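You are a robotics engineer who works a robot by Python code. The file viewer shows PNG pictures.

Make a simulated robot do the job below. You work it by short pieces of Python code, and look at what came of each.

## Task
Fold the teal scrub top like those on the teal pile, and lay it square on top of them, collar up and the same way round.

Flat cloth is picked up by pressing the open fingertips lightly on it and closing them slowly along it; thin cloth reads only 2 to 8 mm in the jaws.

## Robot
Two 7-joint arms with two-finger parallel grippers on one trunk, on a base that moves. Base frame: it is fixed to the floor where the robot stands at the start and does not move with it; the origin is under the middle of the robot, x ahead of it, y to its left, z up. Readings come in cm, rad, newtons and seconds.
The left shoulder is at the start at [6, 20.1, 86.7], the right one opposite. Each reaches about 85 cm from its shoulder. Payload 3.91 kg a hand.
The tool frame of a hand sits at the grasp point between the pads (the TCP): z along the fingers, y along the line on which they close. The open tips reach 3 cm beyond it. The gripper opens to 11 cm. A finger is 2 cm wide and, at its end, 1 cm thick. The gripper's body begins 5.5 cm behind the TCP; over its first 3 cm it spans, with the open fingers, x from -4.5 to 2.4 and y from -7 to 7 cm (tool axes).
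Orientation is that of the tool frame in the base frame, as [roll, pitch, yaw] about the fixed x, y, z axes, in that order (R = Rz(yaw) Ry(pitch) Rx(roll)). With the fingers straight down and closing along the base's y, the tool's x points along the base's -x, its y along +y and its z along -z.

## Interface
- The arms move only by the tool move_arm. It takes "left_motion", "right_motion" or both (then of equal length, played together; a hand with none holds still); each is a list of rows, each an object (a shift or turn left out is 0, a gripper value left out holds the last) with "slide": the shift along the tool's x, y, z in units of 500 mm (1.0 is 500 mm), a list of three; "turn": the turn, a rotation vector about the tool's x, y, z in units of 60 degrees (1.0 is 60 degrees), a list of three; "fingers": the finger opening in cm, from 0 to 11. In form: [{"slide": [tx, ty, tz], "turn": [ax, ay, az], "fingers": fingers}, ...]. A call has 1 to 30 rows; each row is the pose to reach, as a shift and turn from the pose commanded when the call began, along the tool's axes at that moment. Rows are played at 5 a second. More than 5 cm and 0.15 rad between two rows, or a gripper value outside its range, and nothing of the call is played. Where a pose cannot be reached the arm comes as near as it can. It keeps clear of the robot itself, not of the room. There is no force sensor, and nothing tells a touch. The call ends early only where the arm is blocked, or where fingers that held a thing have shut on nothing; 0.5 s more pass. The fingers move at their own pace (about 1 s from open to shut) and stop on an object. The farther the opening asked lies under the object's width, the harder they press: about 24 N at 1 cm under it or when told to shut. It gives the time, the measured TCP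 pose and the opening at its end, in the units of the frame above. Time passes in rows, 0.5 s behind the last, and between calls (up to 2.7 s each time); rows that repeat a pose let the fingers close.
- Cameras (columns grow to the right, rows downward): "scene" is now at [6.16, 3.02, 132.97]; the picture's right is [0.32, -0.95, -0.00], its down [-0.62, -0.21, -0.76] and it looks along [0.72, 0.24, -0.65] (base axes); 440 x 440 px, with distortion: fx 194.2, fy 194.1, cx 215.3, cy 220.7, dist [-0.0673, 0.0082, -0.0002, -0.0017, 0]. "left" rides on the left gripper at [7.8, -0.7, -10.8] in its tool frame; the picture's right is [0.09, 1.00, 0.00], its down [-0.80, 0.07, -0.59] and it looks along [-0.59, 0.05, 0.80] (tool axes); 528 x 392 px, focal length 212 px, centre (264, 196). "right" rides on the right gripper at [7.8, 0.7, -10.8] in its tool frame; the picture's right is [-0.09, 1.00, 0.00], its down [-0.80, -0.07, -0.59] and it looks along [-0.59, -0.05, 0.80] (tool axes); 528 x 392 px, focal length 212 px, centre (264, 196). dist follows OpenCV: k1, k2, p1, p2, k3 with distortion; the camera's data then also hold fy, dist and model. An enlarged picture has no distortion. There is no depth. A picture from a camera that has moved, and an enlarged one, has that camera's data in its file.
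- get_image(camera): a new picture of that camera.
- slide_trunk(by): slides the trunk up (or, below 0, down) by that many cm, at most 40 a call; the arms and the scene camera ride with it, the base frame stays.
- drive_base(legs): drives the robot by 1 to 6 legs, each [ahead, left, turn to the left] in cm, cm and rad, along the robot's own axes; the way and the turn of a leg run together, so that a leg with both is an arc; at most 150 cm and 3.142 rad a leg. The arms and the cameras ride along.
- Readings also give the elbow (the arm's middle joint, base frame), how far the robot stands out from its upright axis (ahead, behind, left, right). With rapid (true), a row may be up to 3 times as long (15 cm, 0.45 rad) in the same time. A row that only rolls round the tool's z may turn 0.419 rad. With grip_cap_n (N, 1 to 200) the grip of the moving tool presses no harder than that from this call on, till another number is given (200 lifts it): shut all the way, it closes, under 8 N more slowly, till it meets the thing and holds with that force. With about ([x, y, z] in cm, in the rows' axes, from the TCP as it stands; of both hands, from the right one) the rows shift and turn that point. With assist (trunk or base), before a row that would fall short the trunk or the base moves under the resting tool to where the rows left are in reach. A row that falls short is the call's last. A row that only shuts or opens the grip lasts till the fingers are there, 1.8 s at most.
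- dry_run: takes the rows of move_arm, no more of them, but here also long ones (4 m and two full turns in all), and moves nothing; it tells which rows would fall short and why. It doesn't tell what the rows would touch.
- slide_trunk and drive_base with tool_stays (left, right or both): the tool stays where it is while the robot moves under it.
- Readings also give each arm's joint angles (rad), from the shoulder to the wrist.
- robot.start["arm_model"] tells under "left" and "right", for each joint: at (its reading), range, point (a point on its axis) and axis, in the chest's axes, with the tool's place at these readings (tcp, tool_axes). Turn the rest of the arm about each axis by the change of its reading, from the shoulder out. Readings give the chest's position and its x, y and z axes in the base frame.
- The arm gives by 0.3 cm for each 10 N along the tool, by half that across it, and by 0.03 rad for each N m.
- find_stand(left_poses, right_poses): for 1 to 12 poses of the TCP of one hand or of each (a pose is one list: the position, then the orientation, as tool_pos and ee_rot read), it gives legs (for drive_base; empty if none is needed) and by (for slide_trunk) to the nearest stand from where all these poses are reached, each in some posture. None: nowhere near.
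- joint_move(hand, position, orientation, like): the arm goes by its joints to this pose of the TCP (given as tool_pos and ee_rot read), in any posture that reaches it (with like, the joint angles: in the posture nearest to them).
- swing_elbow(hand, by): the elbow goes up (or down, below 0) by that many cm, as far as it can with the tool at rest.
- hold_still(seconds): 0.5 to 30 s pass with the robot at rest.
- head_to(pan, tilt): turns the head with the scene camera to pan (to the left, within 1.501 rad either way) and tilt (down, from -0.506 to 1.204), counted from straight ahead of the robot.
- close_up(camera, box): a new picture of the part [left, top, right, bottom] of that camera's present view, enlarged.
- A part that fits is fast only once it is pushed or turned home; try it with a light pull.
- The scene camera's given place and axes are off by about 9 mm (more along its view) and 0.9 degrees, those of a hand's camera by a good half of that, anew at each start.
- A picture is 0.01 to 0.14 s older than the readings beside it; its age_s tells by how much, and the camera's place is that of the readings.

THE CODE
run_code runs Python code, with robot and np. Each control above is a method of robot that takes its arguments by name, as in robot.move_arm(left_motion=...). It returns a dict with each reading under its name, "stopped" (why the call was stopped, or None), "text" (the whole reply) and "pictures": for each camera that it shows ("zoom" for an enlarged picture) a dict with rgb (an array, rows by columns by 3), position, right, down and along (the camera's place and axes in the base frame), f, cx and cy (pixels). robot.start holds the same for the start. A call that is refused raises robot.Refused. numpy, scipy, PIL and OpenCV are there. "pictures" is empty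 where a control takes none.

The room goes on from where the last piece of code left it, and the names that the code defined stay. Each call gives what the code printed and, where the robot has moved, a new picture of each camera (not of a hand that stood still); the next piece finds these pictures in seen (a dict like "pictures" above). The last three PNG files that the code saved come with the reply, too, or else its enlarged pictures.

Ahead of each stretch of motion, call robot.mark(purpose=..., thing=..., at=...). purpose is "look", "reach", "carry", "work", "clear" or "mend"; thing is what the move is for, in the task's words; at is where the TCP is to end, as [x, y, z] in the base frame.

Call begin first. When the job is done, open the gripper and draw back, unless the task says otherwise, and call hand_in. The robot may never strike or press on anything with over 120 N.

Request:
begin()

```text
The code runs in /workdir/runs/start0.
clock: 0.0
left_tool_pos: [39.97, 19.69, 107.36]
left_ee_rot: [-3.142, -0.002, -3.142]
left_opening: 10.99
left_joint angles: [-0.321, 0.182, 0.108, 1.218, -0.353, 1.874, 0.344]
left_elbow: [11.8, 29.7, 118.6]
right_tool_pos: [35.92, -11.39, 111.87]
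right_ee_rot: [3.14, -0.004, 3.14]
right_opening: 10.99
right_joint angles: [-0.604, 0.232, 0.096, 1.11, -0.316, 2.012, 0.597]
right_elbow: [12.4, -27.3, 119.1]
trunk travel left (down, up): [-31.1, 27.9]
robot x, y, heading: [-0.27, -0.14, 0.004]
stands out: [45.0, 29.0, 37.0, 35.0]
chest position: [0.12, 0.02, 86.7]
chest axes: [[1.0, 0.0, -0.0013], [0.0, 1.0, -0.0002], [0.0013, 0.0002, 1.0]]
head pan, tilt: [0.323, 0.712]
at 0 s; pictures: scene, right, left
```

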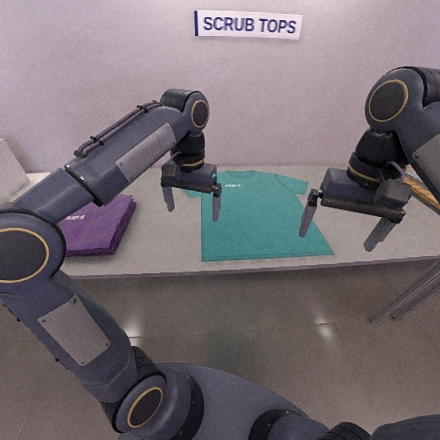

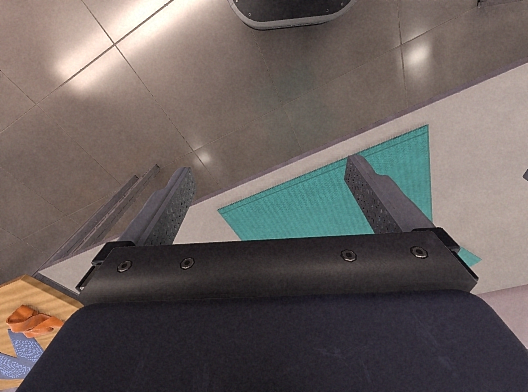

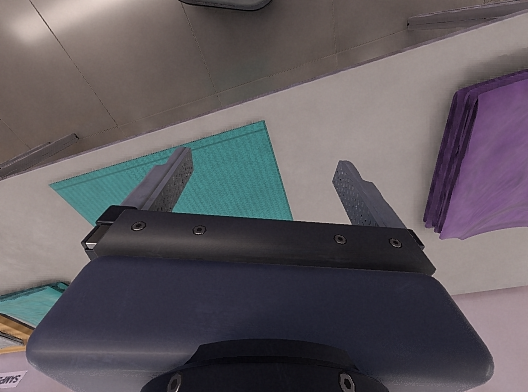

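```python
import numpy as np, cv2
from PIL import Image
print(robot.start.keys())
for k,v in robot.start['pictures'].items():
    print(k,{a:(b if a!='rgb' else b.shape) for a,b in v.items()})
print(robot.start['text'])
print(robot.start['arm_model'])
r=robot.close_up(camera='scene',box=[160,140,360,290])
print({a:(b if a!='rgb' else b.shape) for a,b in r['pictures']['zoom'].items()})
r=robot.close_up(camera='scene',box=[320,130,440,270])
r=robot.close_up(camera='scene',box=[0,130,170,290])
```

```text
dict_keys(['stopped', 'text', 'clock', 'left_tool_pos', 'left_ee_rot', 'left_opening', 'left_joint angles', 'left_elbow', 'right_tool_pos', 'right_ee_rot', 'right_opening', 'right_joint angles', 'right_elbow', 'trunk travel left (down, up)', 'robot x, y, heading', 'stands out', 'chest position', 'chest axes', 'head pan, tilt', 'pictures', 'arm_model'])
scene {'position': array([  6.16,   3.02, 132.97]), 'right': array([ 3.167e-01, -9.485e-01, -2.000e-04]), 'down': array([-0.6211, -0.2072, -0.7559]), 'along': array([ 0.7169,  0.2395, -0.6547]), 'f': 194.2, 'cx': 215.3, 'cy': 220.7, 'fy': 194.1, 'dist': array([-0.0673,  0.0082, -0.0002, -0.0017,  0.    ]), 'model': 'radial', 'age_s': 0.029, 'rgb': (440, 440, 3)}
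right {'position': array([ 28.15, -10.67, 122.75]), 'right': array([0.0892, 0.9961, 0.0018]), 'down': array([ 0.8037, -0.0731,  0.5906]), 'along': array([ 0.5884, -0.0512, -0.807 ]), 'f': 212.2, 'cx': 264.0, 'cy': 196.0, 'age_s': 0.038, 'rgb': (392, 528, 3)}
left {'position': array([ 32.19,  19.  , 118.17]), 'right': array([-8.85e-02,  9.96e-01,  3.00e-04]), 'down': array([0.8026, 0.0711, 0.5923]), 'along': array([ 0.59  ,  0.0527, -0.8057]), 'f': 212.2, 'cx': 264.0, 'cy': 196.0, 'age_s': 0.049, 'rgb': (392, 528, 3)}
clock: 0.0
left_tool_pos: [39.97, 19.69, 107.36]
left_ee_rot: [-3.142, -0.002, -3.142]
left_opening: 10.99
left_joint angles: [-0.321, 0.182, 0.108, 1.218, -0.353, 1.874, 0.344]
left_elbow: [11.8, 29.7, 118.6]
right_tool_pos: [35.92, -11.39, 111.87]
right_ee_rot: [3.14, -0.004, 3.14]
right_opening: 10.99
right_joint angles: [-0.604, 0.232, 0.096, 1.11, -0.316, 2.012, 0.597]
right_elbow: [12.4, -27.3, 119.1]
trunk travel left (down, up): [-31.1, 27.9]
robot x, y, heading: [-0.27, -0.14, 0.004]
stands out: [45.0, 29.0, 37.0, 35.0]
chest position: [0.12, 0.02, 86.7]
chest axes: [[1.0, 0.0, -0.0013], [0.0, 1.0, -0.0002], [0.0013, 0.0002, 1.0]]
head pan, tilt: [0.323, 0.712]
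{'left': {'at': [-0.32079, 0.18204, 0.10838, 1.21876, -0.35343, 1.87466, 0.3447], 'range': [[-2.25147, 2.25147], [-1.46608, 2.05949], [-2.56563, 2.56563], [0.03491, 2.6529], [-2.86234, 2.86234], [-2.00713, 2.00713], [-3.00197, 3.00197]], 'point': [[5.9, 14.61, -15.09], [5.88, 20.12, 0.03], [7.61, 23.0, 9.6], [11.65, 29.7, 31.93], [20.61, 26.48, 34.93], [39.66, 19.64, 41.29], [39.66, 19.64, 34.29]], 'axis': [[-0.0013, 0.3427, 0.9395], [0.3158, 0.8915, -0.3248], [-0.1705, -0.2834, -0.9437], [0.4149, 0.8481, -0.3297], [-0.8977, 0.3225, -0.3001], [0.338, 0.9412, 0.0005], [-0.001, -0.0002, 1.0]], 'slides': [False, False, False, False, False, False, False], 'tcp': [39.68, 19.64, 20.79], 'tool_axes': [[-1.0, 0.0001, -0.001], [0.0001, 1.0, 0.0002], [0.001, 0.0002, -1.0]]}, 'right': {'at': [-0.60353, 0.233, 0.09669, 1.10985, -0.31556, 2.01184, 0.59725], 'range': [[-2.25147, 2.25147], [-1.46608, 2.05949], [-2.56563, 2.56563], [0.03491, 2.6529], [-2.86234, 2.86234], [-2.00713, 2.00713], [-3.00197, 3.00197]], 'point': [[5.9, -14.64, -15.09], [5.88, -20.16, 0.03], [7.8, -22.29, 9.75], [12.27, -27.28, 32.45], [19.74, -22.23, 36.71], [35.64, -11.49, 45.79], [35.63, -11.47, 38.79]], 'axis': [[0.0013, 0.3431, -0.9393], [-0.5679, 0.7734, 0.2817], [0.1888, -0.2107, 0.9592], [-0.6427, 0.712, 0.2829], [0.749, 0.5061, 0.4276], [-0.5609, 0.8279, 0.0025], [-0.0008, 0.0025, -1.0]], 'slides': [False, False, False, False, False, False, False], 'tcp': [35.62, -11.44, 25.29], 'tool_axes': [[-1.0, 0.0018, 0.0008], [0.0018, 1.0, 0.0025], [-0.0008, 0.0025, -1.0]]}}
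{'position': array([  6.16,   3.02, 132.97]), 'right': array([ 3.167e-01, -9.485e-01, -2.000e-04]), 'down': array([-0.6211, -0.2072, -0.7559]), 'along': array([ 0.7169,  0.2395, -0.6547]), 'f': 409.0, 'cx': 118.1, 'cy': 232.8, 'age_s': 0.029, 'rgb': (440, 440, 3)}
at 0 s; pictures: 002_zoom.png, 003_zoom.png, 004_zoom.png
```

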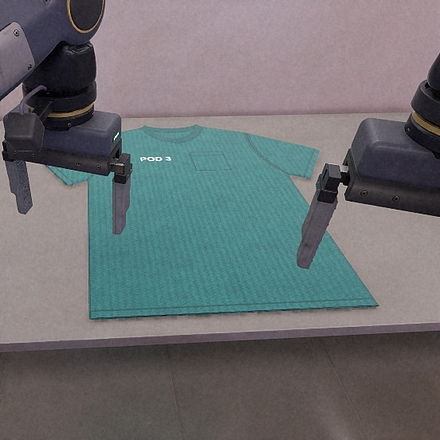

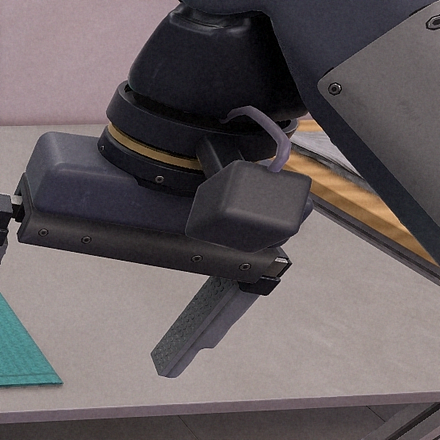

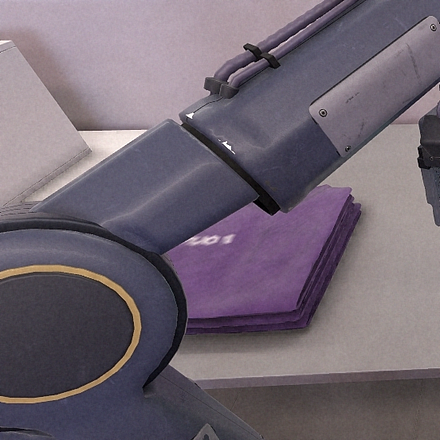

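```python
r=robot.close_up(camera='left',box=[0,262,130,392])
r=robot.close_up(camera='right',box=[0,230,160,392])
r=robot.close_up(camera='left',box=[380,50,528,260])
```

```text
at 0 s; pictures: 005_zoom.png, 006_zoom.png, 007_zoom.png
```

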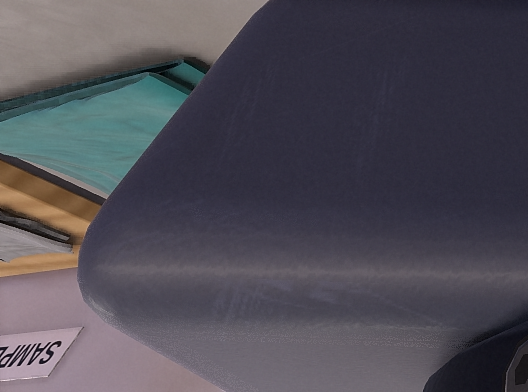

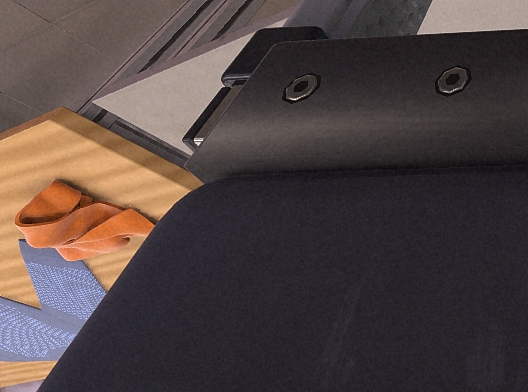

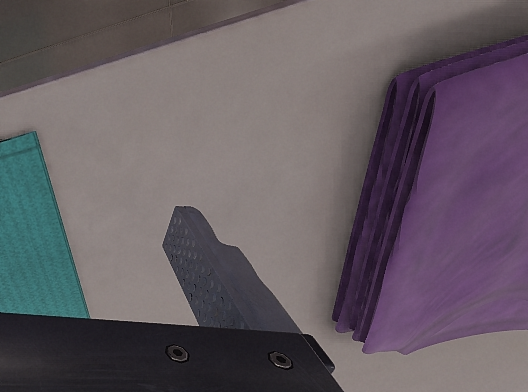

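```python
def ray(p,u,v):
    f=p['f']; fy=p.get('fy',f)
    if 'dist' in p and p['dist'] is not None and np.any(np.array(p['dist'])!=0):
        K=np.array([[f,0,p['cx']],[0,fy,p['cy']],[0,0,1.]])
        x,y=cv2.undistortPointsIter(np.array([[[u,v]]],float),K,np.array(p['dist'],float),None,None,(cv2.TERM_CRITERIA_COUNT|cv2.TERM_CRITERIA_EPS,100,1e-9))[0,0]
    else:
        x=(u-p['cx'])/f; y=(v-p['cy'])/fy
    d=x*np.array(p['right'])+y*np.array(p['down'])+np.array(p['along'])
    return np.array(p['position'],float), d/np.linalg.norm(d)
def onz(p,u,v,z):
    o,d=ray(p,u,v); return o+d*(z-o[2])/d[2]
def tri(obs):
    A=np.zeros((3,3));b=np.zeros(3);rs=[]
    for p,u,v in obs:
        o,d=ray(p,u,v);M=np.eye(3)-np.outer(d,d);A+=M;b+=M@o;rs.append((o,M))
    X=np.linalg.solve(A,b)
    return X,[float(np.linalg.norm(M@(X-o))) for o,M in rs]
def proj(p,X):
    X=np.atleast_2d(np.array(X,float))-np.array(p['position'])
    c=np.stack([X@np.array(p['right']),X@np.array(p['down']),X@np.array(p['along'])],1)
    x=c[:,0]/c[:,2];y=c[:,1]/c[:,2]
    if 'dist' in p and p['dist'] is not None:
        k1,k2,p1,p2,k3=p['dist'];r2=x*x+y*y;g=1+k1*r2+k2*r2**2+k3*r2**3
        x,y=x*g+2*p1*x*y+p2*(r2+2*x*x), y*g+p1*(r2+2*y*y)+2*p2*x*y
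    return np.stack([p['f']*x+p['cx'],p.get('fy',p['f'])*y+p['cy']],1)
np.set_printoptions(precision=2,suppress=True)
S0=robot.start['pictures']
for obs in ([(S0['scene'],202,260.5),(S0['left'],264.5,121),(S0['right'],428,125)],[(S0['scene'],333,254),(S0['left'],49,184),(S0['right'],217,209)]):
    print(tri(obs), tri(obs[1:]))
```

```text
(array([43.8 , 20.26, 80.28]), [0.6039184947134932, 0.22124407950028524, 0.7938077672698634]) (array([43.77, 20.04, 81.23]), [0.42642753555624724, 0.42642753555624374])
(array([ 61.7 , -24.96,  79.51]), [1.4065552950214002, 0.3983991444081067, 1.2907075393602707]) (array([ 62.43, -26.17,  79.07]), [0.5585373195141804, 0.5585373195141831])
at 0 s; pictures: none, as the robot has not moved
```

```python
def topview(p,z,x0,x1,y0,y1,s=5,name='top.png',grid=10,frame=None):
    # picture: up = +x, left = +y ; frame=(origin xy, angle)
    H=int((x1-x0)*s);W=int((y1-y0)*s)
    vv,uu=np.mgrid[0:H,0:W]
    X=x1-vv/s;Y=y1-uu/s
    if frame is not None:
        o,a=frame; X,Y=o[0]+X*np.cos(a)-Y*np.sin(a), o[1]+X*np.sin(a)+Y*np.cos(a)
    P=np.stack([X.ravel(),Y.ravel(),np.full(X.size,z)],1)
    q=proj(p,P).astype(np.float32)
    dep=(P-np.array(p['position']))@np.array(p['along'])
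    c=np.linalg.norm(P-np.array(p['position']),axis=1)
    q[dep<0.3*c]=-10
    im=cv2.remap(np.ascontiguousarray(p['rgb']),q[:,0].reshape(H,W),q[:,1].reshape(H,W),cv2.INTER_CUBIC)
    if grid:
        ov=im.copy()
        for x in np.arange(np.ceil(x0/grid)*grid,x1+.01,grid):
            v=int(round((x1-x)*s));cv2.line(ov,(0,v),(W,v),(255,255,0),1)
        for y in np.arange(np.ceil(y0/grid)*grid,y1+.01,grid):
            u=int(round((y1-y)*s));cv2.line(ov,(u,0),(u,H),(255,255,0),1)
        im=cv2.addWeighted(im,.75,ov,.25,0)
        for x in np.arange(np.ceil(x0/grid)*grid,x1+.01,grid):
            v=int(round((x1-x)*s));cv2.putText(im,'%d'%x,(2,v-2),0,.4,(255,255,0),1)
        for y in np.arange(np.ceil(y0/grid)*grid,y1+.01,grid):
            u=int(round((y1-y)*s));cv2.putText(im,'%d'%y,(u+2,12),0,.4,(255,255,0),1)
    if name: Image.fromarray(im).save(name)
    return im
topview(S0['scene'],80,20,140,-90,110,s=5,name='top0.png')
robot.mark(purpose='look',thing='teal pile',at=[35.92,-11.39,111.87])
r=robot.head_to(pan=-0.35,tilt=0.6)
print(r['text'])
```

```text
clock: 1.4
left_tool_pos: [39.98, 19.67, 107.39]
left_ee_rot: [-3.142, -0.004, -3.142]
left_opening: 10.99
left_joint angles: [-0.321, 0.183, 0.108, 1.216, -0.353, 1.876, 0.344]
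left_elbow: [11.8, 29.7, 118.6]
right_tool_pos: [35.95, -11.4, 111.87]
right_ee_rot: [3.14, -0.005, 3.14]
right_opening: 10.99
right_joint angles: [-0.602, 0.234, 0.096, 1.108, -0.316, 2.012, 0.597]
right_elbow: [12.5, -27.2, 119.1]
trunk travel left (down, up): [-31.1, 27.9]
robot x, y, heading: [-0.27, -0.14, 0.004]
stands out: [45.0, 29.0, 37.0, 35.0]
chest position: [0.12, 0.01, 86.7]
chest axes: [[1.0, 0.0, -0.0013], [0.0, 1.0, -0.0002], [0.0013, 0.0002, 1.0]]
head pan, tilt: [-0.351, 0.602]
at 1 s; pictures: scene, top0.png
```

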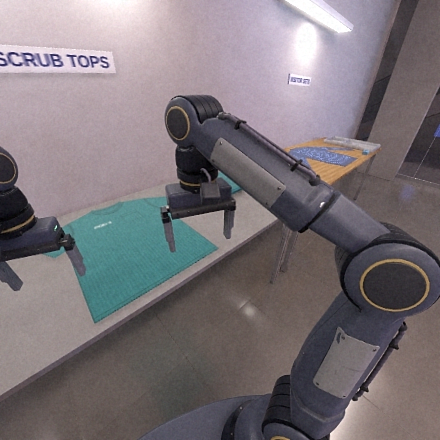

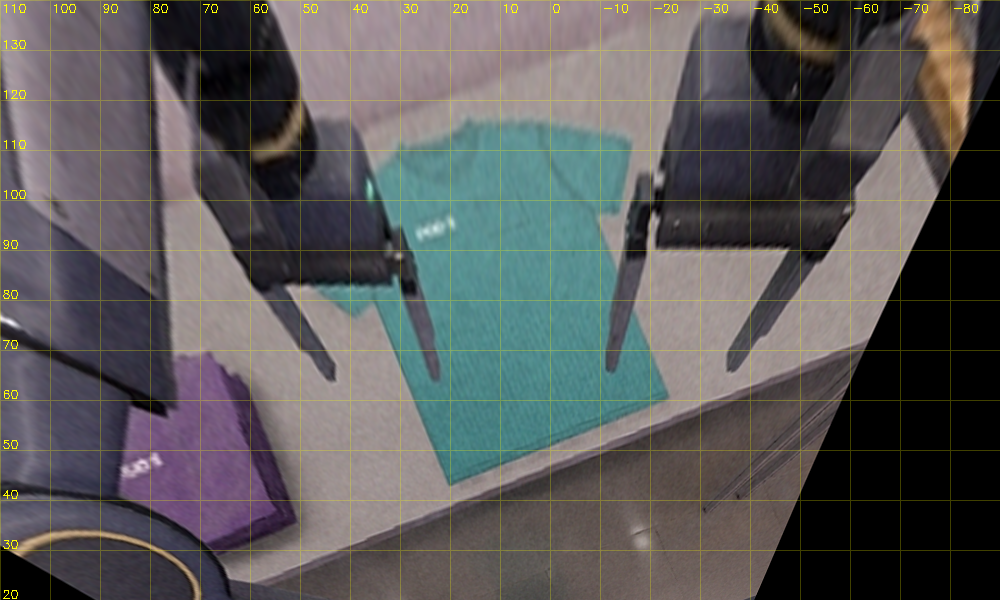

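```python
S1=dict(seen)
r=robot.close_up(camera='scene',box=[190,130,320,260])
r=robot.close_up(camera='scene',box=[30,170,240,340]); Z1=r['pictures']['zoom']
r=robot.close_up(camera='scene',box=[260,50,400,200])
print({a:(b if a!='rgb' else b.shape) for a,b in S1['scene'].items()})
```

```text
{'position': array([  6.54,  -3.4 , 134.04]), 'right': array([-0.34, -0.94,  0.  ]), 'down': array([-0.53,  0.19, -0.82]), 'along': array([ 0.77, -0.28, -0.57]), 'f': 194.2, 'cx': 215.3, 'cy': 220.7, 'fy': 194.1, 'dist': array([-0.07,  0.01, -0.  , -0.  ,  0.  ]), 'model': 'radial', 'age_s': 0.043, 'rgb': (440, 440, 3)}
at 1 s; pictures: 010_zoom.png, 011_zoom.png, 012_zoom.png
```

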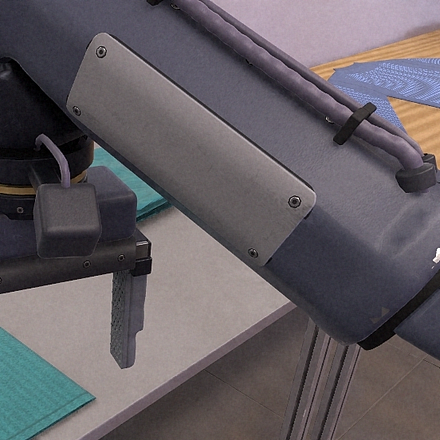

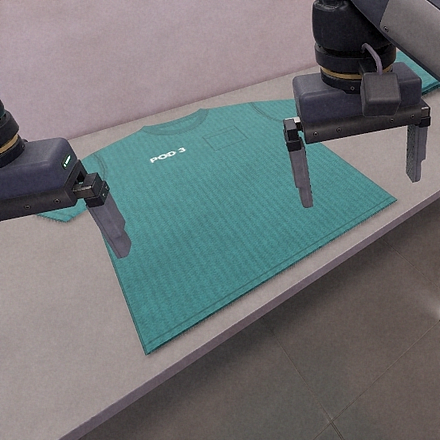

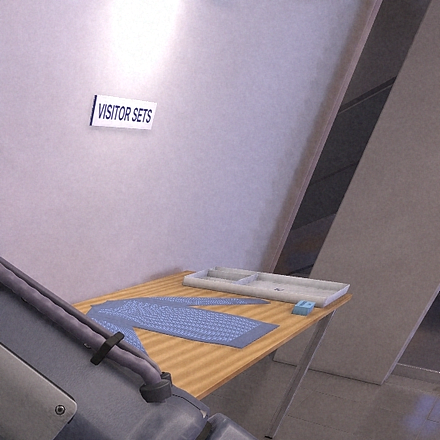

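```python
print(onz(S1['scene'],240.8,190.6,80))
for uv in [(146,355),(397,199)]:
    print(onz(Z1,*uv,80))
for uv in [(62,440),(440,192)]:
    print('edge',onz(Z1,*uv,80))
FR=((52.5,-1.7),np.radians(21.5))
a=topview(S1['scene'],80,-20,90,-110,100,s=5,name='top1.png',frame=FR)
a=topview(S0['left'],80,-20,90,-110,100,s=5,name='top2.png',frame=FR)
a=topview(S0['scene'],80,-20,90,-110,100,s=5,name='top3.png',frame=FR)
```

```text
[106.53 -57.22  80.  ]
[43.58 19.43 80.  ]
[ 61.46 -25.    80.  ]
edge [35.94 27.22 80.  ]
edge [ 60.36 -34.46  80.  ]
at 1 s; pictures: top1.png, top2.png, top3.png
```

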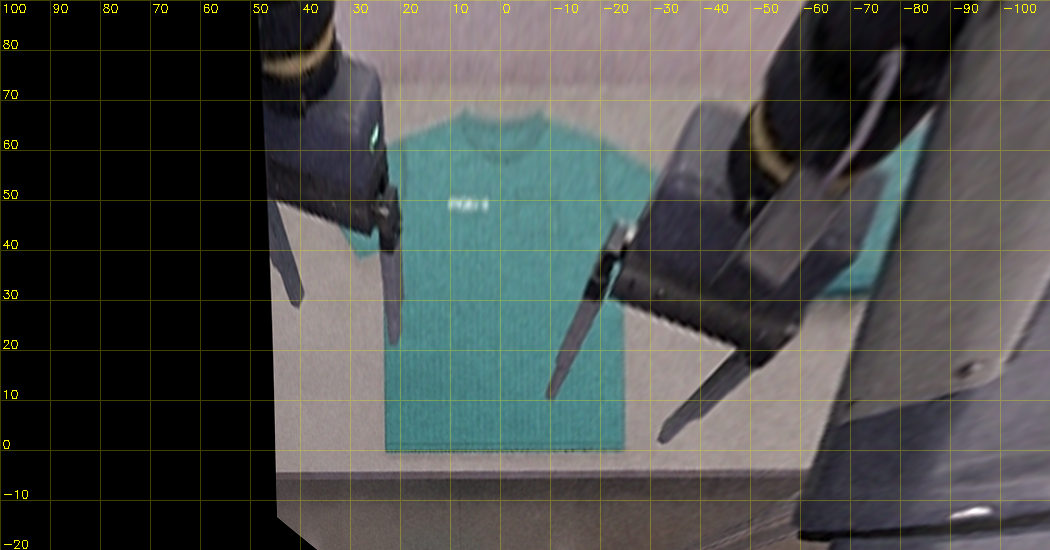

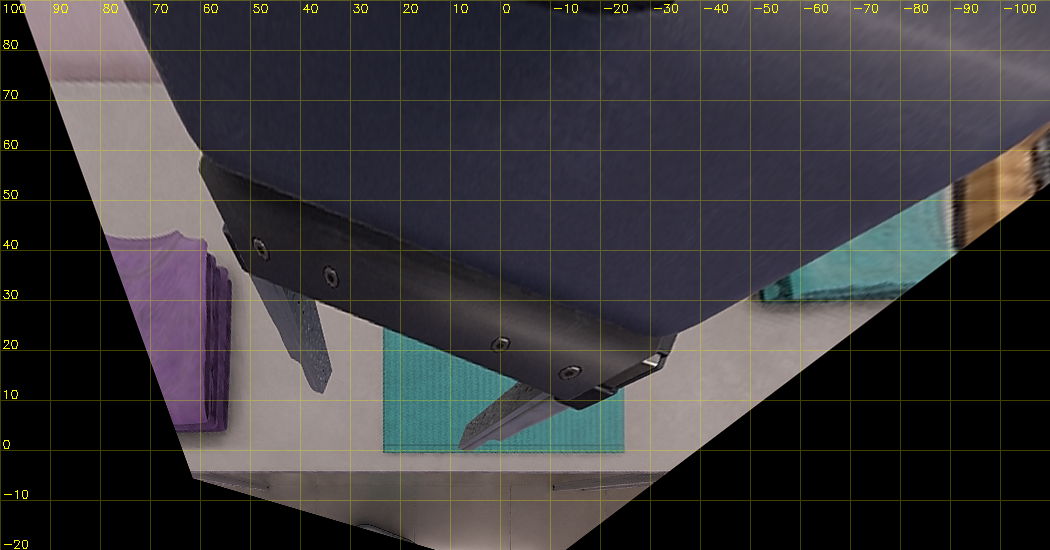

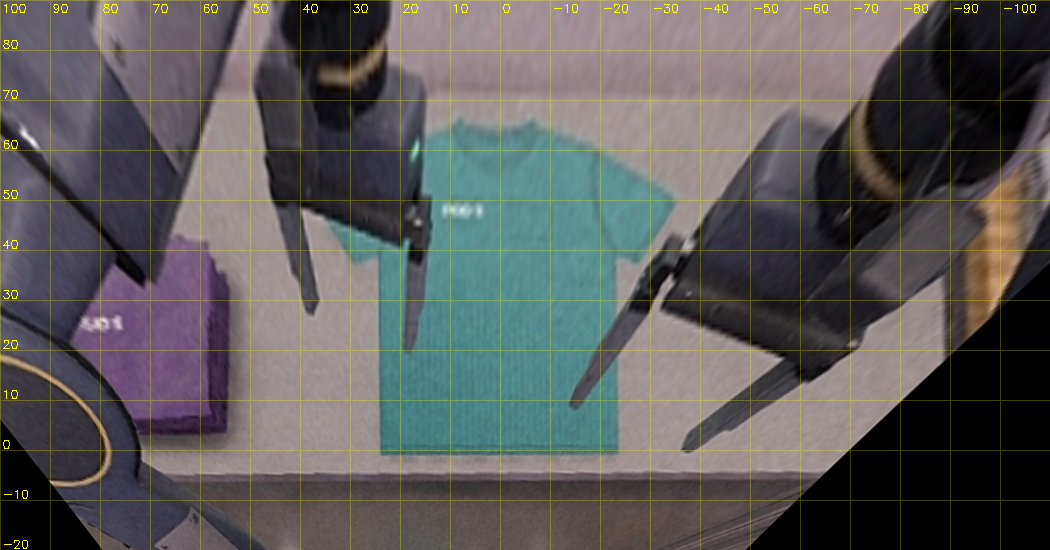

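```python
print(proj(S0['scene'],[[6,20.1,86.7],[6,14.6,71.6],[6,-14.6,71.6],[11.8,29.7,118.6]]))
for z in (0,10,20,30,40):
    print(z,[onz(S0['right'],u,v,z) for u,v in [(232,5),(245,22),(290,28),(335,18),(355,2)]], onz(S0['left'],225,9,z))
for z in (30,60,70,75,80):
    print(z,[onz(S0['scene'],u,v,z) for u,v in [(170,363),(230,374),(280,394),(310,415)]])
r=robot.close_up(camera='scene',box=[110,320,440,440])
r=robot.close_up(camera='right',box=[200,0,400,100])
Image.fromarray(S0['scene']['rgb']).crop((60,300,440,440)).resize((1140,420),Image.LANCZOS).save('body0.png')
Image.fromarray(r['pictures']['zoom']['rgb']).save('body1.png')
Image.fromarray(S1['scene']['rgb']).crop((60,300,440,440)).resize((1140,420),Image.LANCZOS).save('body2.png')
```

```text
[[128.56 388.3 ]
 [168.2  407.46]
 [295.01 462.35]
 [  1.86 237.22]]
0 [array([ 14.54, -23.1 ,   0.  ]), array([ 20.68, -18.32,   0.  ]), array([24.59,  1.73,  0.  ]), array([22.88, 21.71,  0.  ]), array([18.29, 29.71,  0.  ])] [23.2   1.82  0.  ]
10 [array([ 15.65, -22.09,  10.  ]), array([ 21.29, -17.69,  10.  ]), array([24.88,  0.72, 10.  ]), array([23.31, 19.07, 10.  ]), array([19.09, 26.42, 10.  ])] [23.96  3.28 10.  ]
20 [array([ 16.76, -21.08,  20.  ]), array([ 21.9 , -17.07,  20.  ]), array([25.17, -0.29, 20.  ]), array([23.74, 16.43, 20.  ]), array([19.9 , 23.13, 20.  ])] [24.72  4.73 20.  ]
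30 [array([ 17.87, -20.06,  30.  ]), array([ 22.5 , -16.45,  30.  ]), array([25.46, -1.3 , 30.  ]), array([24.17, 13.8 , 30.  ]), array([20.7 , 19.84, 30.  ])] [25.48  6.18 30.  ]
40 [array([ 18.97, -19.05,  40.  ]), array([ 23.11, -15.82,  40.  ]), array([25.75, -2.31, 40.  ]), array([24.6 , 11.16, 40.  ]), array([21.5 , 16.55, 40.  ])] [26.24  7.64 40.  ]
30 [array([20.07, 28.99, 30.  ]), array([24.65,  2.4 , 30.  ]), array([ 24.02, -19.2 ,  30.  ]), array([ 20.58, -31.36,  30.  ])]
60 [array([16.02, 21.42, 60.  ]), array([19.27,  2.58, 60.  ]), array([ 18.81, -12.73,  60.  ]), array([ 16.38, -21.34,  60.  ])]
70 [array([14.66, 18.9 , 70.  ]), array([17.47,  2.64, 70.  ]), array([ 17.08, -10.57,  70.  ]), array([ 14.98, -18.  ,  70.  ])]
75 [array([13.99, 17.64, 75.  ]), array([16.57,  2.67, 75.  ]), array([16.21, -9.49, 75.  ]), array([ 14.28, -16.34,  75.  ])]
80 [array([13.31, 16.38, 80.  ]), array([15.67,  2.7 , 80.  ]), array([15.35, -8.41, 80.  ]), array([ 13.58, -14.67,  80.  ])]
at 1 s; pictures: body0.png, body1.png, body2.png
```

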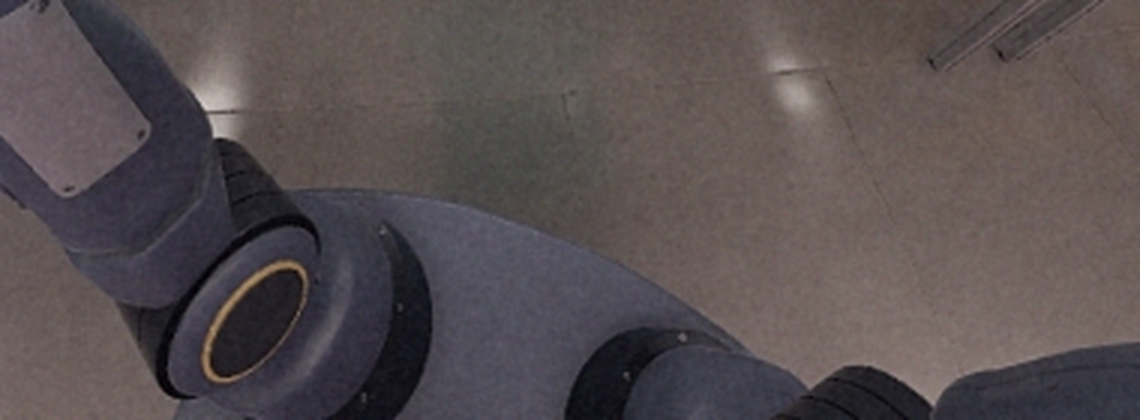

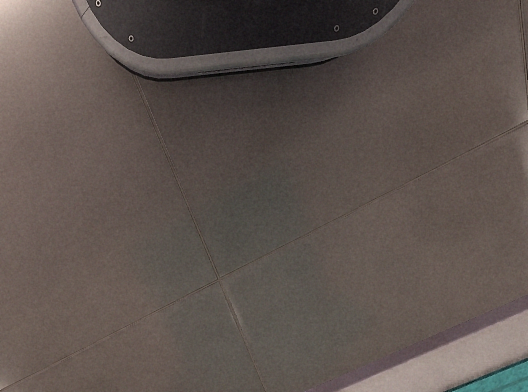

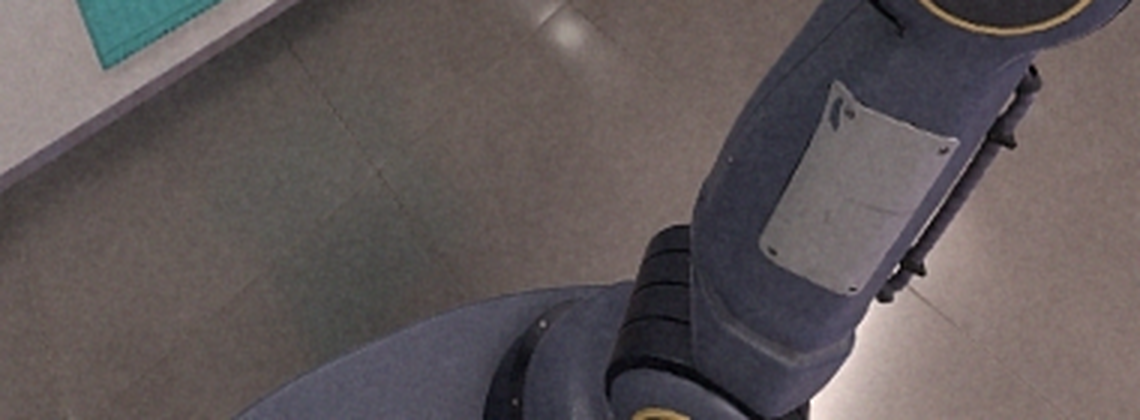

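```python
from scipy.spatial.transform import Rotation as Rot, Slerp
from scipy.optimize import least_squares
AM=robot.start['arm_model']
def fk(h,q,allp=False):
    m=AM[h];R=np.eye(3);t=np.zeros(3);pts=[]
    for i in range(7):
        p=np.array(m['point'][i]);a=np.array(m['axis'][i]);a=a/np.linalg.norm(a)
        pts.append(R@p+t)
        Ri=Rot.from_rotvec(a*(q[i]-m['at'][i])).as_matrix()
        t=R@(p-Ri@p)+t;R=R@Ri
    P=R@np.array(m['tcp'])+t;Rt=R@np.array(m['tool_axes']).T
    return (P,Rt,pts) if allp else (P,Rt)
def ik(h,P,R,q0=None,w=0.02):
    m=AM[h];rg=np.array(m['range']);q0=np.array(m['at'] if q0 is None else q0,float)
    q0=np.clip(q0,rg[:,0]+.04,rg[:,1]-.04)
    def f(q):
        p,r=fk(h,q)
        return np.r_[p-P,20*Rot.from_matrix(r@R.T).as_rotvec(),w*(q-q0)]
    s=least_squares(f,q0,bounds=(rg[:,0]+.03,rg[:,1]-.03))
    e=f(s.x);return s.x,np.linalg.norm(e[:3]),np.linalg.norm(e[3:6])/20
R0=np.diag([-1.,1,-1])
def Rz(a): return Rot.from_euler('z',a,degrees=True).as_matrix()
def Ry(a): return Rot.from_euler('y',a,degrees=True).as_matrix()
def Rx(a): return Rot.from_euler('x',a,degrees=True).as_matrix()
for h in ('left',):
    q=np.array(AM[h]['at']);q[3]=0.035
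    P,R,pts=fk(h,q,True);print('max shoulder-wrist',np.linalg.norm(pts[5]-pts[1]))
    for q3 in (0.2,0.4,0.6,2.6):
        q[3]=q3;P,R,pts=fk(h,q,True);print(q3,np.linalg.norm(pts[5]-pts[1]))
for cz in (100,108,114):
  for tilt in (0,30,45):
    R=Ry(-tilt)@R0; ok=[]
    for x in range(16,92,2):
        P=np.array([x,20,80-cz])-3*R[:,2]
        q,e,er=ik('left',P,R)
        if e<.2 and er<.02: ok.append(x)
    print(cz,tilt,min(ok),max(ok))
```

```text
max shoulder-wrist 64.99263563159876
0.2 64.67883568643207
0.4 63.710012581721536
0.6 62.1057308687256
2.6 17.573848186632546
100 0 22 70
100 30 36 82
100 45 40 86
108 0 22 70
108 30 34 82
108 45 36 86
114 0 20 70
114 30 28 80
114 45 24 84
at 1 s; pictures: none, as the robot has not moved
```

```python
TO=np.array([52.5,-1.7]);TA=np.radians(21.5)
def T2B(p):
    p=np.array(p,float);c,s=np.cos(TA),np.sin(TA);o=p.copy()
    o[...,0]=TO[0]+c*p[...,0]-s*p[...,1];o[...,1]=TO[1]+s*p[...,0]+c*p[...,1];return o
def B2T(p):
    p=np.array(p,float);c,s=np.cos(TA),np.sin(TA);o=p.copy();dx=p[...,0]-TO[0];dy=p[...,1]-TO[1]
    o[...,0]=c*dx+s*dy;o[...,1]=-s*dx+c*dy;return o
LAST=r0=robot.start
def leg_to(X,Y,ang,cur):
    x,y,h=cur;t=T2B([X,Y]);dth=TA+ang-h;d=t-np.array([x,y]);a=h+dth/2
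    k=1.0 if abs(dth)<1e-6 else (dth/2)/np.sin(dth/2)
    return [float(k*(np.cos(a)*d[0]+np.sin(a)*d[1])),float(k*(-np.sin(a)*d[0]+np.cos(a)*d[1])),float(dth)]
def show(r):
    global LAST
    LAST=r
    print('stopped:',r['stopped'],'clock',r['clock'])
    for h in ('left','right'):
        if h+'_tool_pos' in r:
            print(h,'T',B2T(r[h+'_tool_pos']),'rot',r[h+'_ee_rot'],'open',r[h+'_opening'],'q',r[h+'_joint angles'],'elbowT',B2T(r[h+'_elbow']))
    b=r['robot x, y, heading'];print('baseT',B2T(b[:2]),'head deg',np.degrees(b[2]-TA).round(2),'chest z',r['chest position'][2],'out',r['stands out'])
robot.mark(purpose='reach',thing='teal scrub top',at=[*T2B([10,20]),107.4])
r=robot.slide_trunk(by=24,tool_stays='both');show(r)
leg=leg_to(-31,-0.5,0,r['robot x, y, heading']);print(leg)
r=robot.drive_base(legs=[leg]);show(r)
r=robot.head_to(pan=-0.3,tilt=0.8);show(r)
```

```text
stopped: None clock 5.7
left T [ -3.82  24.5  107.28] rot [-3.142, -0.004, -3.142] open 10.99 q [-0.176, 0.244, 0.01, 1.897, -0.389, 1.101, 0.38] elbowT [-24.2  43.6 142. ]
right T [-18.96  -2.92 111.8 ] rot [3.14, -0.005, 3.136] open 10.99 q [-0.475, 0.201, 0.009, 1.899, -0.326, 1.23, 0.628] elbowT [-47.54 -10.18 142.9 ]
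baseT [-48.53  20.79] head deg -21.27 chest z 110.67 out [45.0, 29.0, 37.0, 36.0]
[21.276864503696952, -17.793316222976326, 0.37124578917878087]
stopped: None clock 8.0
left T [  9.05  18.95 107.3 ] rot [3.141, -0.004, -2.765] open 10.99 q [-0.176, 0.244, 0.01, 1.895, -0.389, 1.103, 0.38] elbowT [-16.96  29.25 142.  ]
right T [  5.06 -12.12 111.84] rot [3.14, -0.005, -2.77] open 10.99 q [-0.475, 0.201, 0.009, 1.897, -0.326, 1.23, 0.627] elbowT [-18.9  -29.42 142.9 ]
baseT [-30.71  -0.83] head deg 0.22 chest z 110.67 out [45.0, 29.0, 37.0, 36.0]
stopped: None clock 9.1
left T [  9.01  18.96 107.33] rot [3.141, -0.004, -2.765] open 10.99 q [-0.176, 0.243, 0.01, 1.895, -0.389, 1.103, 0.38] elbowT [-16.96  29.25 142.  ]
right T [  5.01 -12.11 111.86] rot [3.14, -0.005, -2.77] open 10.99 q [-0.475, 0.201, 0.009, 1.897, -0.326, 1.232, 0.627] elbowT [-18.9  -29.42 142.9 ]
baseT [-30.7   -0.84] head deg 0.22 chest z 110.67 out [45.0, 29.0, 37.0, 36.0]
at 9 s; pictures: scene, right, left
```

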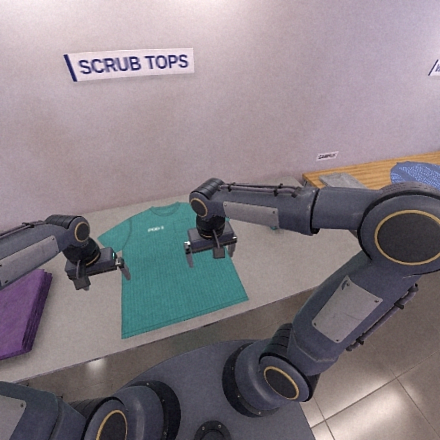

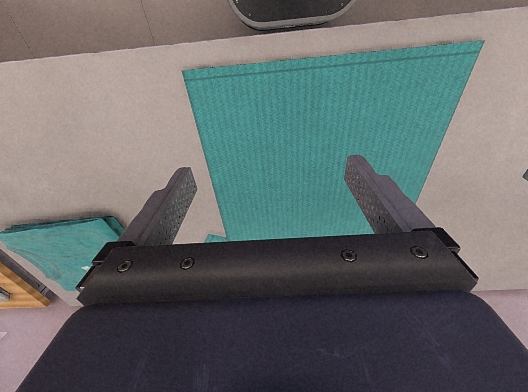

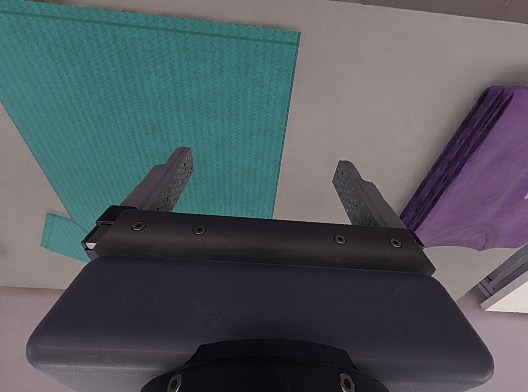

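```python
S2=dict(seen)
r=robot.close_up(camera='right',box=[0,195,140,315]);Zp=r['pictures']['zoom']
r=robot.close_up(camera='left',box=[380,70,528,270]);Zq=r['pictures']['zoom']
r=robot.close_up(camera='scene',box=[85,185,265,350]);Zs=r['pictures']['zoom']
```

```text
at 9 s; pictures: 019_zoom.png, 020_zoom.png, 021_zoom.png
```

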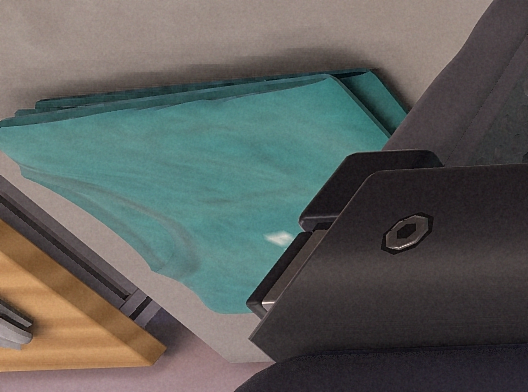

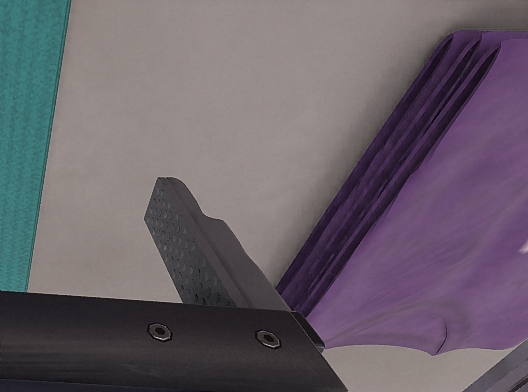

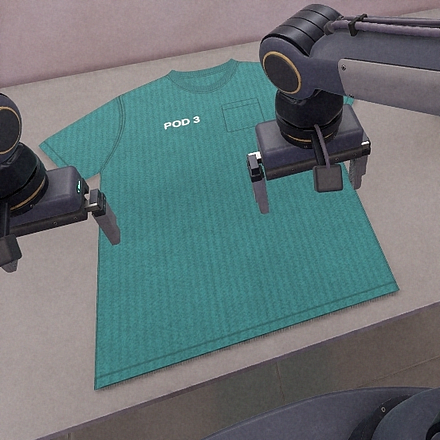

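```python
FR=(TO,TA)
topview(Zp,84,20,75,-100,-40,s=12,name='a.png',frame=FR,grid=5)
topview(Zs,80,-10,75,-45,45,s=10,name='b.png',frame=FR,grid=5)
topview(Zq,85,-5,55,45,95,s=12,name='c.png',frame=FR,grid=5)
```

```text
at 9 s; pictures: a.png, b.png, c.png
```

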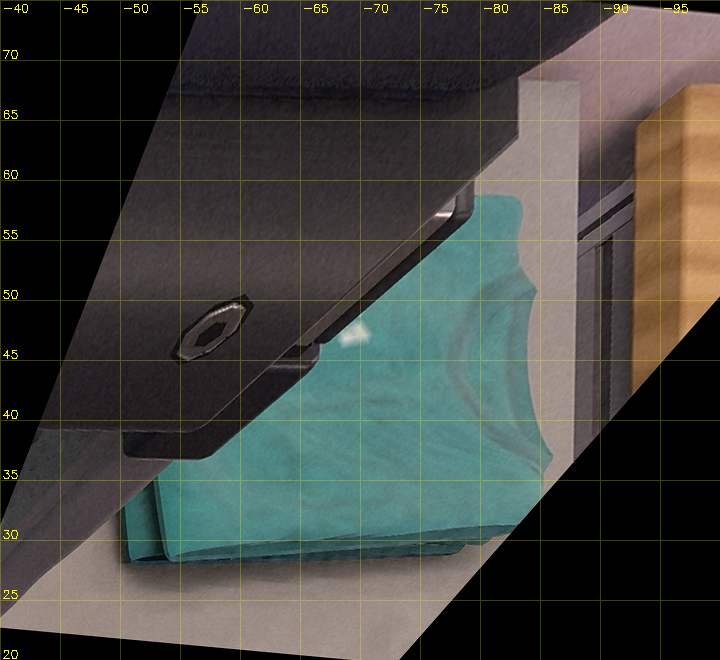

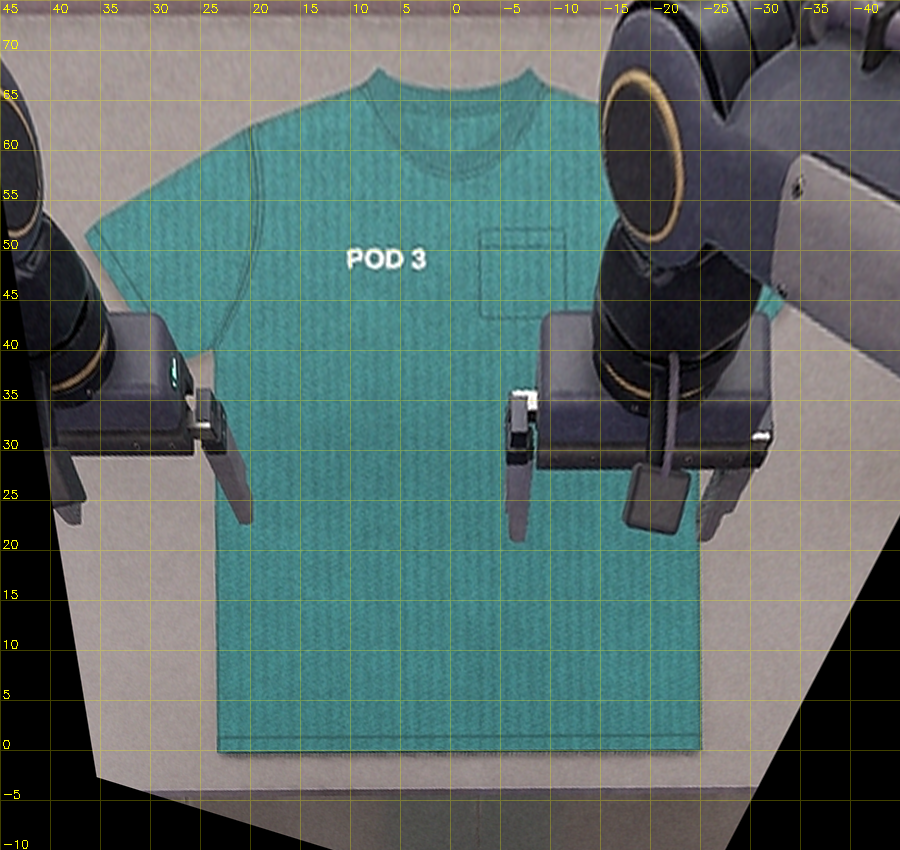

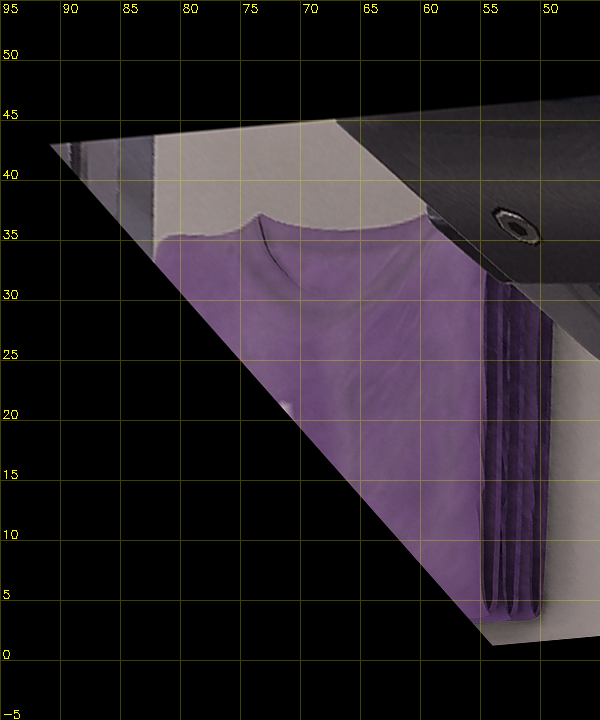

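```python
def zoom(cam,u,v,w):
    W,H=(440,440) if cam=='scene' else (528,392)
    hw=w/2;hh=hw*H/W
    l=int(np.clip(u-hw,0,W-2*hw));t=int(np.clip(v-hh,0,H-2*hh))
    return robot.close_up(camera=cam,box=[l,t,int(l+2*hw),int(t+2*hh)])['pictures']['zoom']
def sheet(ims,name,cols=2):
    h=max(i.shape[0] for i in ims);w=max(i.shape[1] for i in ims);rows=(len(ims)+cols-1)//cols
    o=np.zeros((rows*h,cols*w,3),np.uint8)
    for k,i in enumerate(ims): o[(k//cols)*h:(k//cols)*h+i.shape[0],(k%cols)*w:(k%cols)*w+i.shape[1]]=i
    Image.fromarray(o).save(name)
Za=zoom('right',183,71,90);Zb=zoom('right',483,41,90);Zc=zoom('left',300,32,90);Zd=zoom('left',60,230,90)
sheet([z['rgb'] for z in (Za,Zb,Zc,Zd)],'a.png')
Ze=zoom('right',180,190,90);Zf=zoom('right',360,175,90);Zg=zoom('left',180,170,90);Zh=zoom('left',345,180,90)
sheet([z['rgb'] for z in (Ze,Zf,Zg,Zh)],'b.png')
```

```text
at 9 s; pictures: a.png, b.png
```

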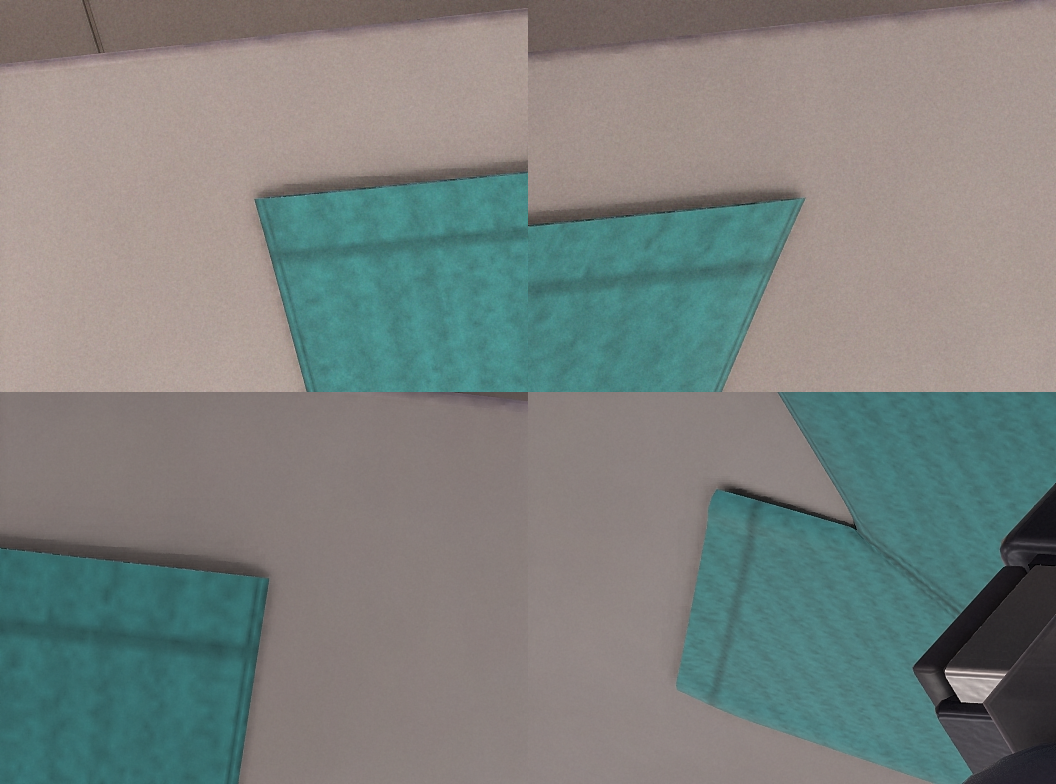

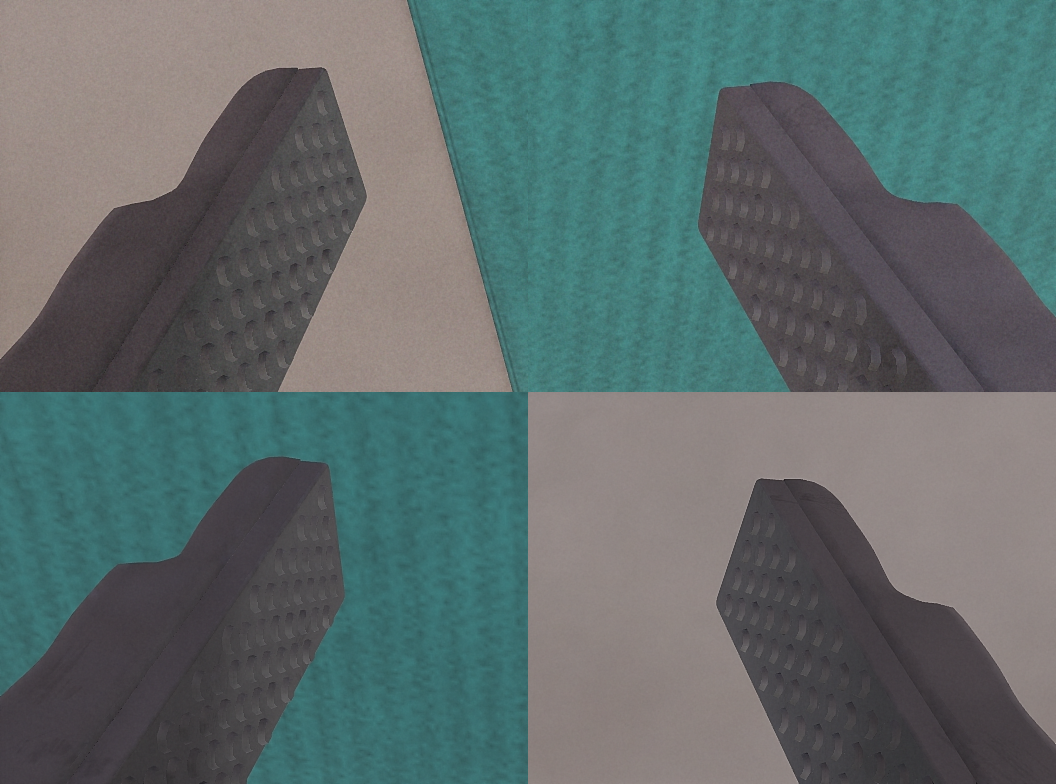

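```python
def Rm(rpy): return Rot.from_euler('xyz',rpy).as_matrix()
obsL=[(Zb,805-528,198),(Zc,269,578-392),(S0['left'],264.5,121),(S0['right'],428,125)]
obsR=[(Za,255,198),(S0['left'],49,184),(S0['right'],217,209)]
for o in (obsL,obsR):
    X,e=tri(o);print(B2T(X),e)
X,e=tri(obsL[:2]);print(B2T(X),e)
for h,zs,pix in (('right',(Ze,Zf),[[(325,67),(367,197)],[(719-528,87),(697-528,227)]]),('left',(Zg,Zh),[[(329,464-392),(345,602-392)],[(757-528,479-392),(715-528,604-392)]])):
    P=np.array(LAST[h+'_tool_pos']);R=Rm(LAST[h+'_ee_rot'])
    for z,px,sy in zip(zs,pix,(-1,1)):
        pts=[P+R@np.array([sx,sy*5.5,3]) for sx in (1,-1)]
        print(h,proj(z,pts).round(1).tolist(),px, z['f'])
        for (u,v) in px:
            o,d=ray(z,u,v);o=R.T@(o-P);d=R.T@d;print('    ',o+d*(3-o[2])/d[2])
```

```text
[-0.03 23.4  81.24] [0.37529413427893804, 0.20947467412528678, 0.548478485911842, 0.30512397867239544]
[  0.18 -26.26  79.2 ] [0.058615432227039826, 0.5362821854986006, 0.5855087854221891]
[ 0.08 23.12 81.79] [0.22209932209039343, 0.22209932209039318]
right [[304.2, 48.5], [349.2, 181.5]] [(325, 67), (367, 197)] 1244.8
     [ 0.72 -5.32  3.  ]
     [-1.27 -5.33  3.  ]
right [[144.3, 65.3], [125.1, 208.1]] [(191, 87), (169, 227)] 1244.8
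     [0.66 6.1  3.  ]
     [-1.34  6.11  3.  ]
left [[304.9, 94.7], [324.5, 238.1]] [(329, 72), (345, 210)] 1244.8
     [ 1.32 -5.18  3.  ]
     [-0.56 -5.19  3.  ]
left [[237.3, 109.2], [192.0, 242.5]] [(229, 87), (187, 212)] 1244.8
     [1.29 5.31 3.  ]
     [-0.53  5.3   3.  ]
at 9 s; pictures: none, as the robot has not moved
```

```python
CAL={c:np.zeros(6) for c in ('left','right','scene')}
def fix(p,cam,c=None):
    c=CAL[cam] if c is None else c
    M=np.stack([p['right'],p['down'],p['along']],1).astype(float)
    u,_,vt=np.linalg.svd(M);M=u@vt
    M2=M@Rot.from_rotvec(c[3:]).as_matrix()
    q=dict(p);q['position']=np.array(p['position'])+M@c[:3];q['right'],q['down'],q['along']=M2.T
    return q
OBS=[]   # (cam,pic,name or xyz,u,v,sigma_px)
for h,zs,pix in (('right',(Ze,Zf),[[(325,67),(367,197)],[(719-528,87),(697-528,227)]]),('left',(Zg,Zh),[[(329,464-392),(345,602-392)],[(757-528,479-392),(715-528,604-392)]])):
    P=np.array(LAST[h+'_tool_pos']);R=Rm(LAST[h+'_ee_rot'])
    for z,px,sy in zip(zs,pix,(-1,1)):
        for sx,(u,v) in zip((1,-1),px): OBS.append((h,z,P+R@np.array([sx*.965,sy*5.5,2.98]),u,v,4))
OBS+=[('right',Zb,'hemL',805-528,198,3),('left',Zc,'hemL',269,578-392,3),('left',S0['left'],'hemL',264.5,121,1),('right',S0['right'],'hemL',428,125,1),
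      ('right',Za,'hemR',255,198,3),('left',S0['left'],'hemR',49,184,1),('right',S0['right'],'hemR',217,209,1),
      ('scene',Zs,'hemL',95,389,1.5),('scene',Zs,'hemR',398,290,1.5),('scene',Z1,'hemL',146,355,1.5),('scene',Z1,'hemR',397,199,1.5),
      ('scene',S0['scene'],'hemL',202,260.5,1),('scene',S0['scene'],'hemR',333,254,1)]
INIT={'hemL':T2B([0,23.4,80.3]),'hemR':T2B([0,-25,80.3])}
FLAT=['hemL','hemR']
def bundle(verbose=True,zprior=None):
    names=list(INIT);cams=list(CAL)
    x0=np.r_[np.zeros(18),np.concatenate([INIT[n] for n in names]),80.3]
    def f(x):
        c={k:x[6*i:6*i+6] for i,k in enumerate(cams)};pt={n:x[18+3*i:21+3*i] for i,n in enumerate(names)}
        res=[]
        for cam,p,n,u,v,s in OBS:
            X=pt[n] if isinstance(n,str) else n
            res+=list((proj(fix(p,cam,c[cam]),X)[0]-[u,v])/s)
        for k in cams:
            sp,sr=(0.55,0.009) if k=='scene' else (0.33,0.0055)
            res+=list(c[k][:3]/(sp*np.array([1,1,1.6])))+list(c[k][3:]/sr)
        for n in FLAT: res.append((pt[n][2]-x[-1])/0.05)
        if zprior: res.append((x[-1]-zprior[0])/zprior[1])
        return np.array(res)
    s=least_squares(f,x0);x=s.x
    cov=np.linalg.inv(s.jac.T@s.jac)
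    for i,k in enumerate(cams): CAL[k]=x[6*i:6*i+6]
    if verbose:
        for k in cams: print(k,CAL[k][:3],np.degrees(CAL[k][3:]))
        for i,n in enumerate(names): print(n,B2T(x[18+3*i:21+3*i]),np.sqrt(np.diag(cov))[18+3*i:21+3*i])
        print('z',x[-1],np.sqrt(cov[-1,-1]),'res',s.fun[:2*len(OBS)].round(1))
    return {n:x[18+3*i:21+3*i] for i,n in enumerate(names)}
PT=bundle()
```

```text
left [ 0.    0.3  -0.55] [-0.41 -0.3  -0.16]
right [-0.37 -0.22  0.43] [ 0.2  -0.04 -0.4 ]
scene [ 0.06 -0.68 -2.25] [0.42 0.61 0.15]
hemL [ 0.01 23.25 80.23] [0.1  0.1  0.21]
hemR [ -0.04 -26.23  80.2 ] [0.15 0.18 0.22]
z 80.21308815280975 0.2145845324674838 res [-0.1 -0.2 -0.   0.   0.1  0.2 -0.2  0.3 -0.2  0.2  0.1 -0.6  0.2 -0.
  0.1  0.2 -0.7 -0.5 -0.1  0.4  0.1 -0.4  0.6 -0.4  0.6 -0.4 -0.5  0.7
  0.2  0.9 -0.2 -0.1  0.2 -0.4 -0.4 -0.4 -0.3  0.5 -0.4  0.3  1.7 -0.4]
at 9 s; pictures: none, as the robot has not moved
```

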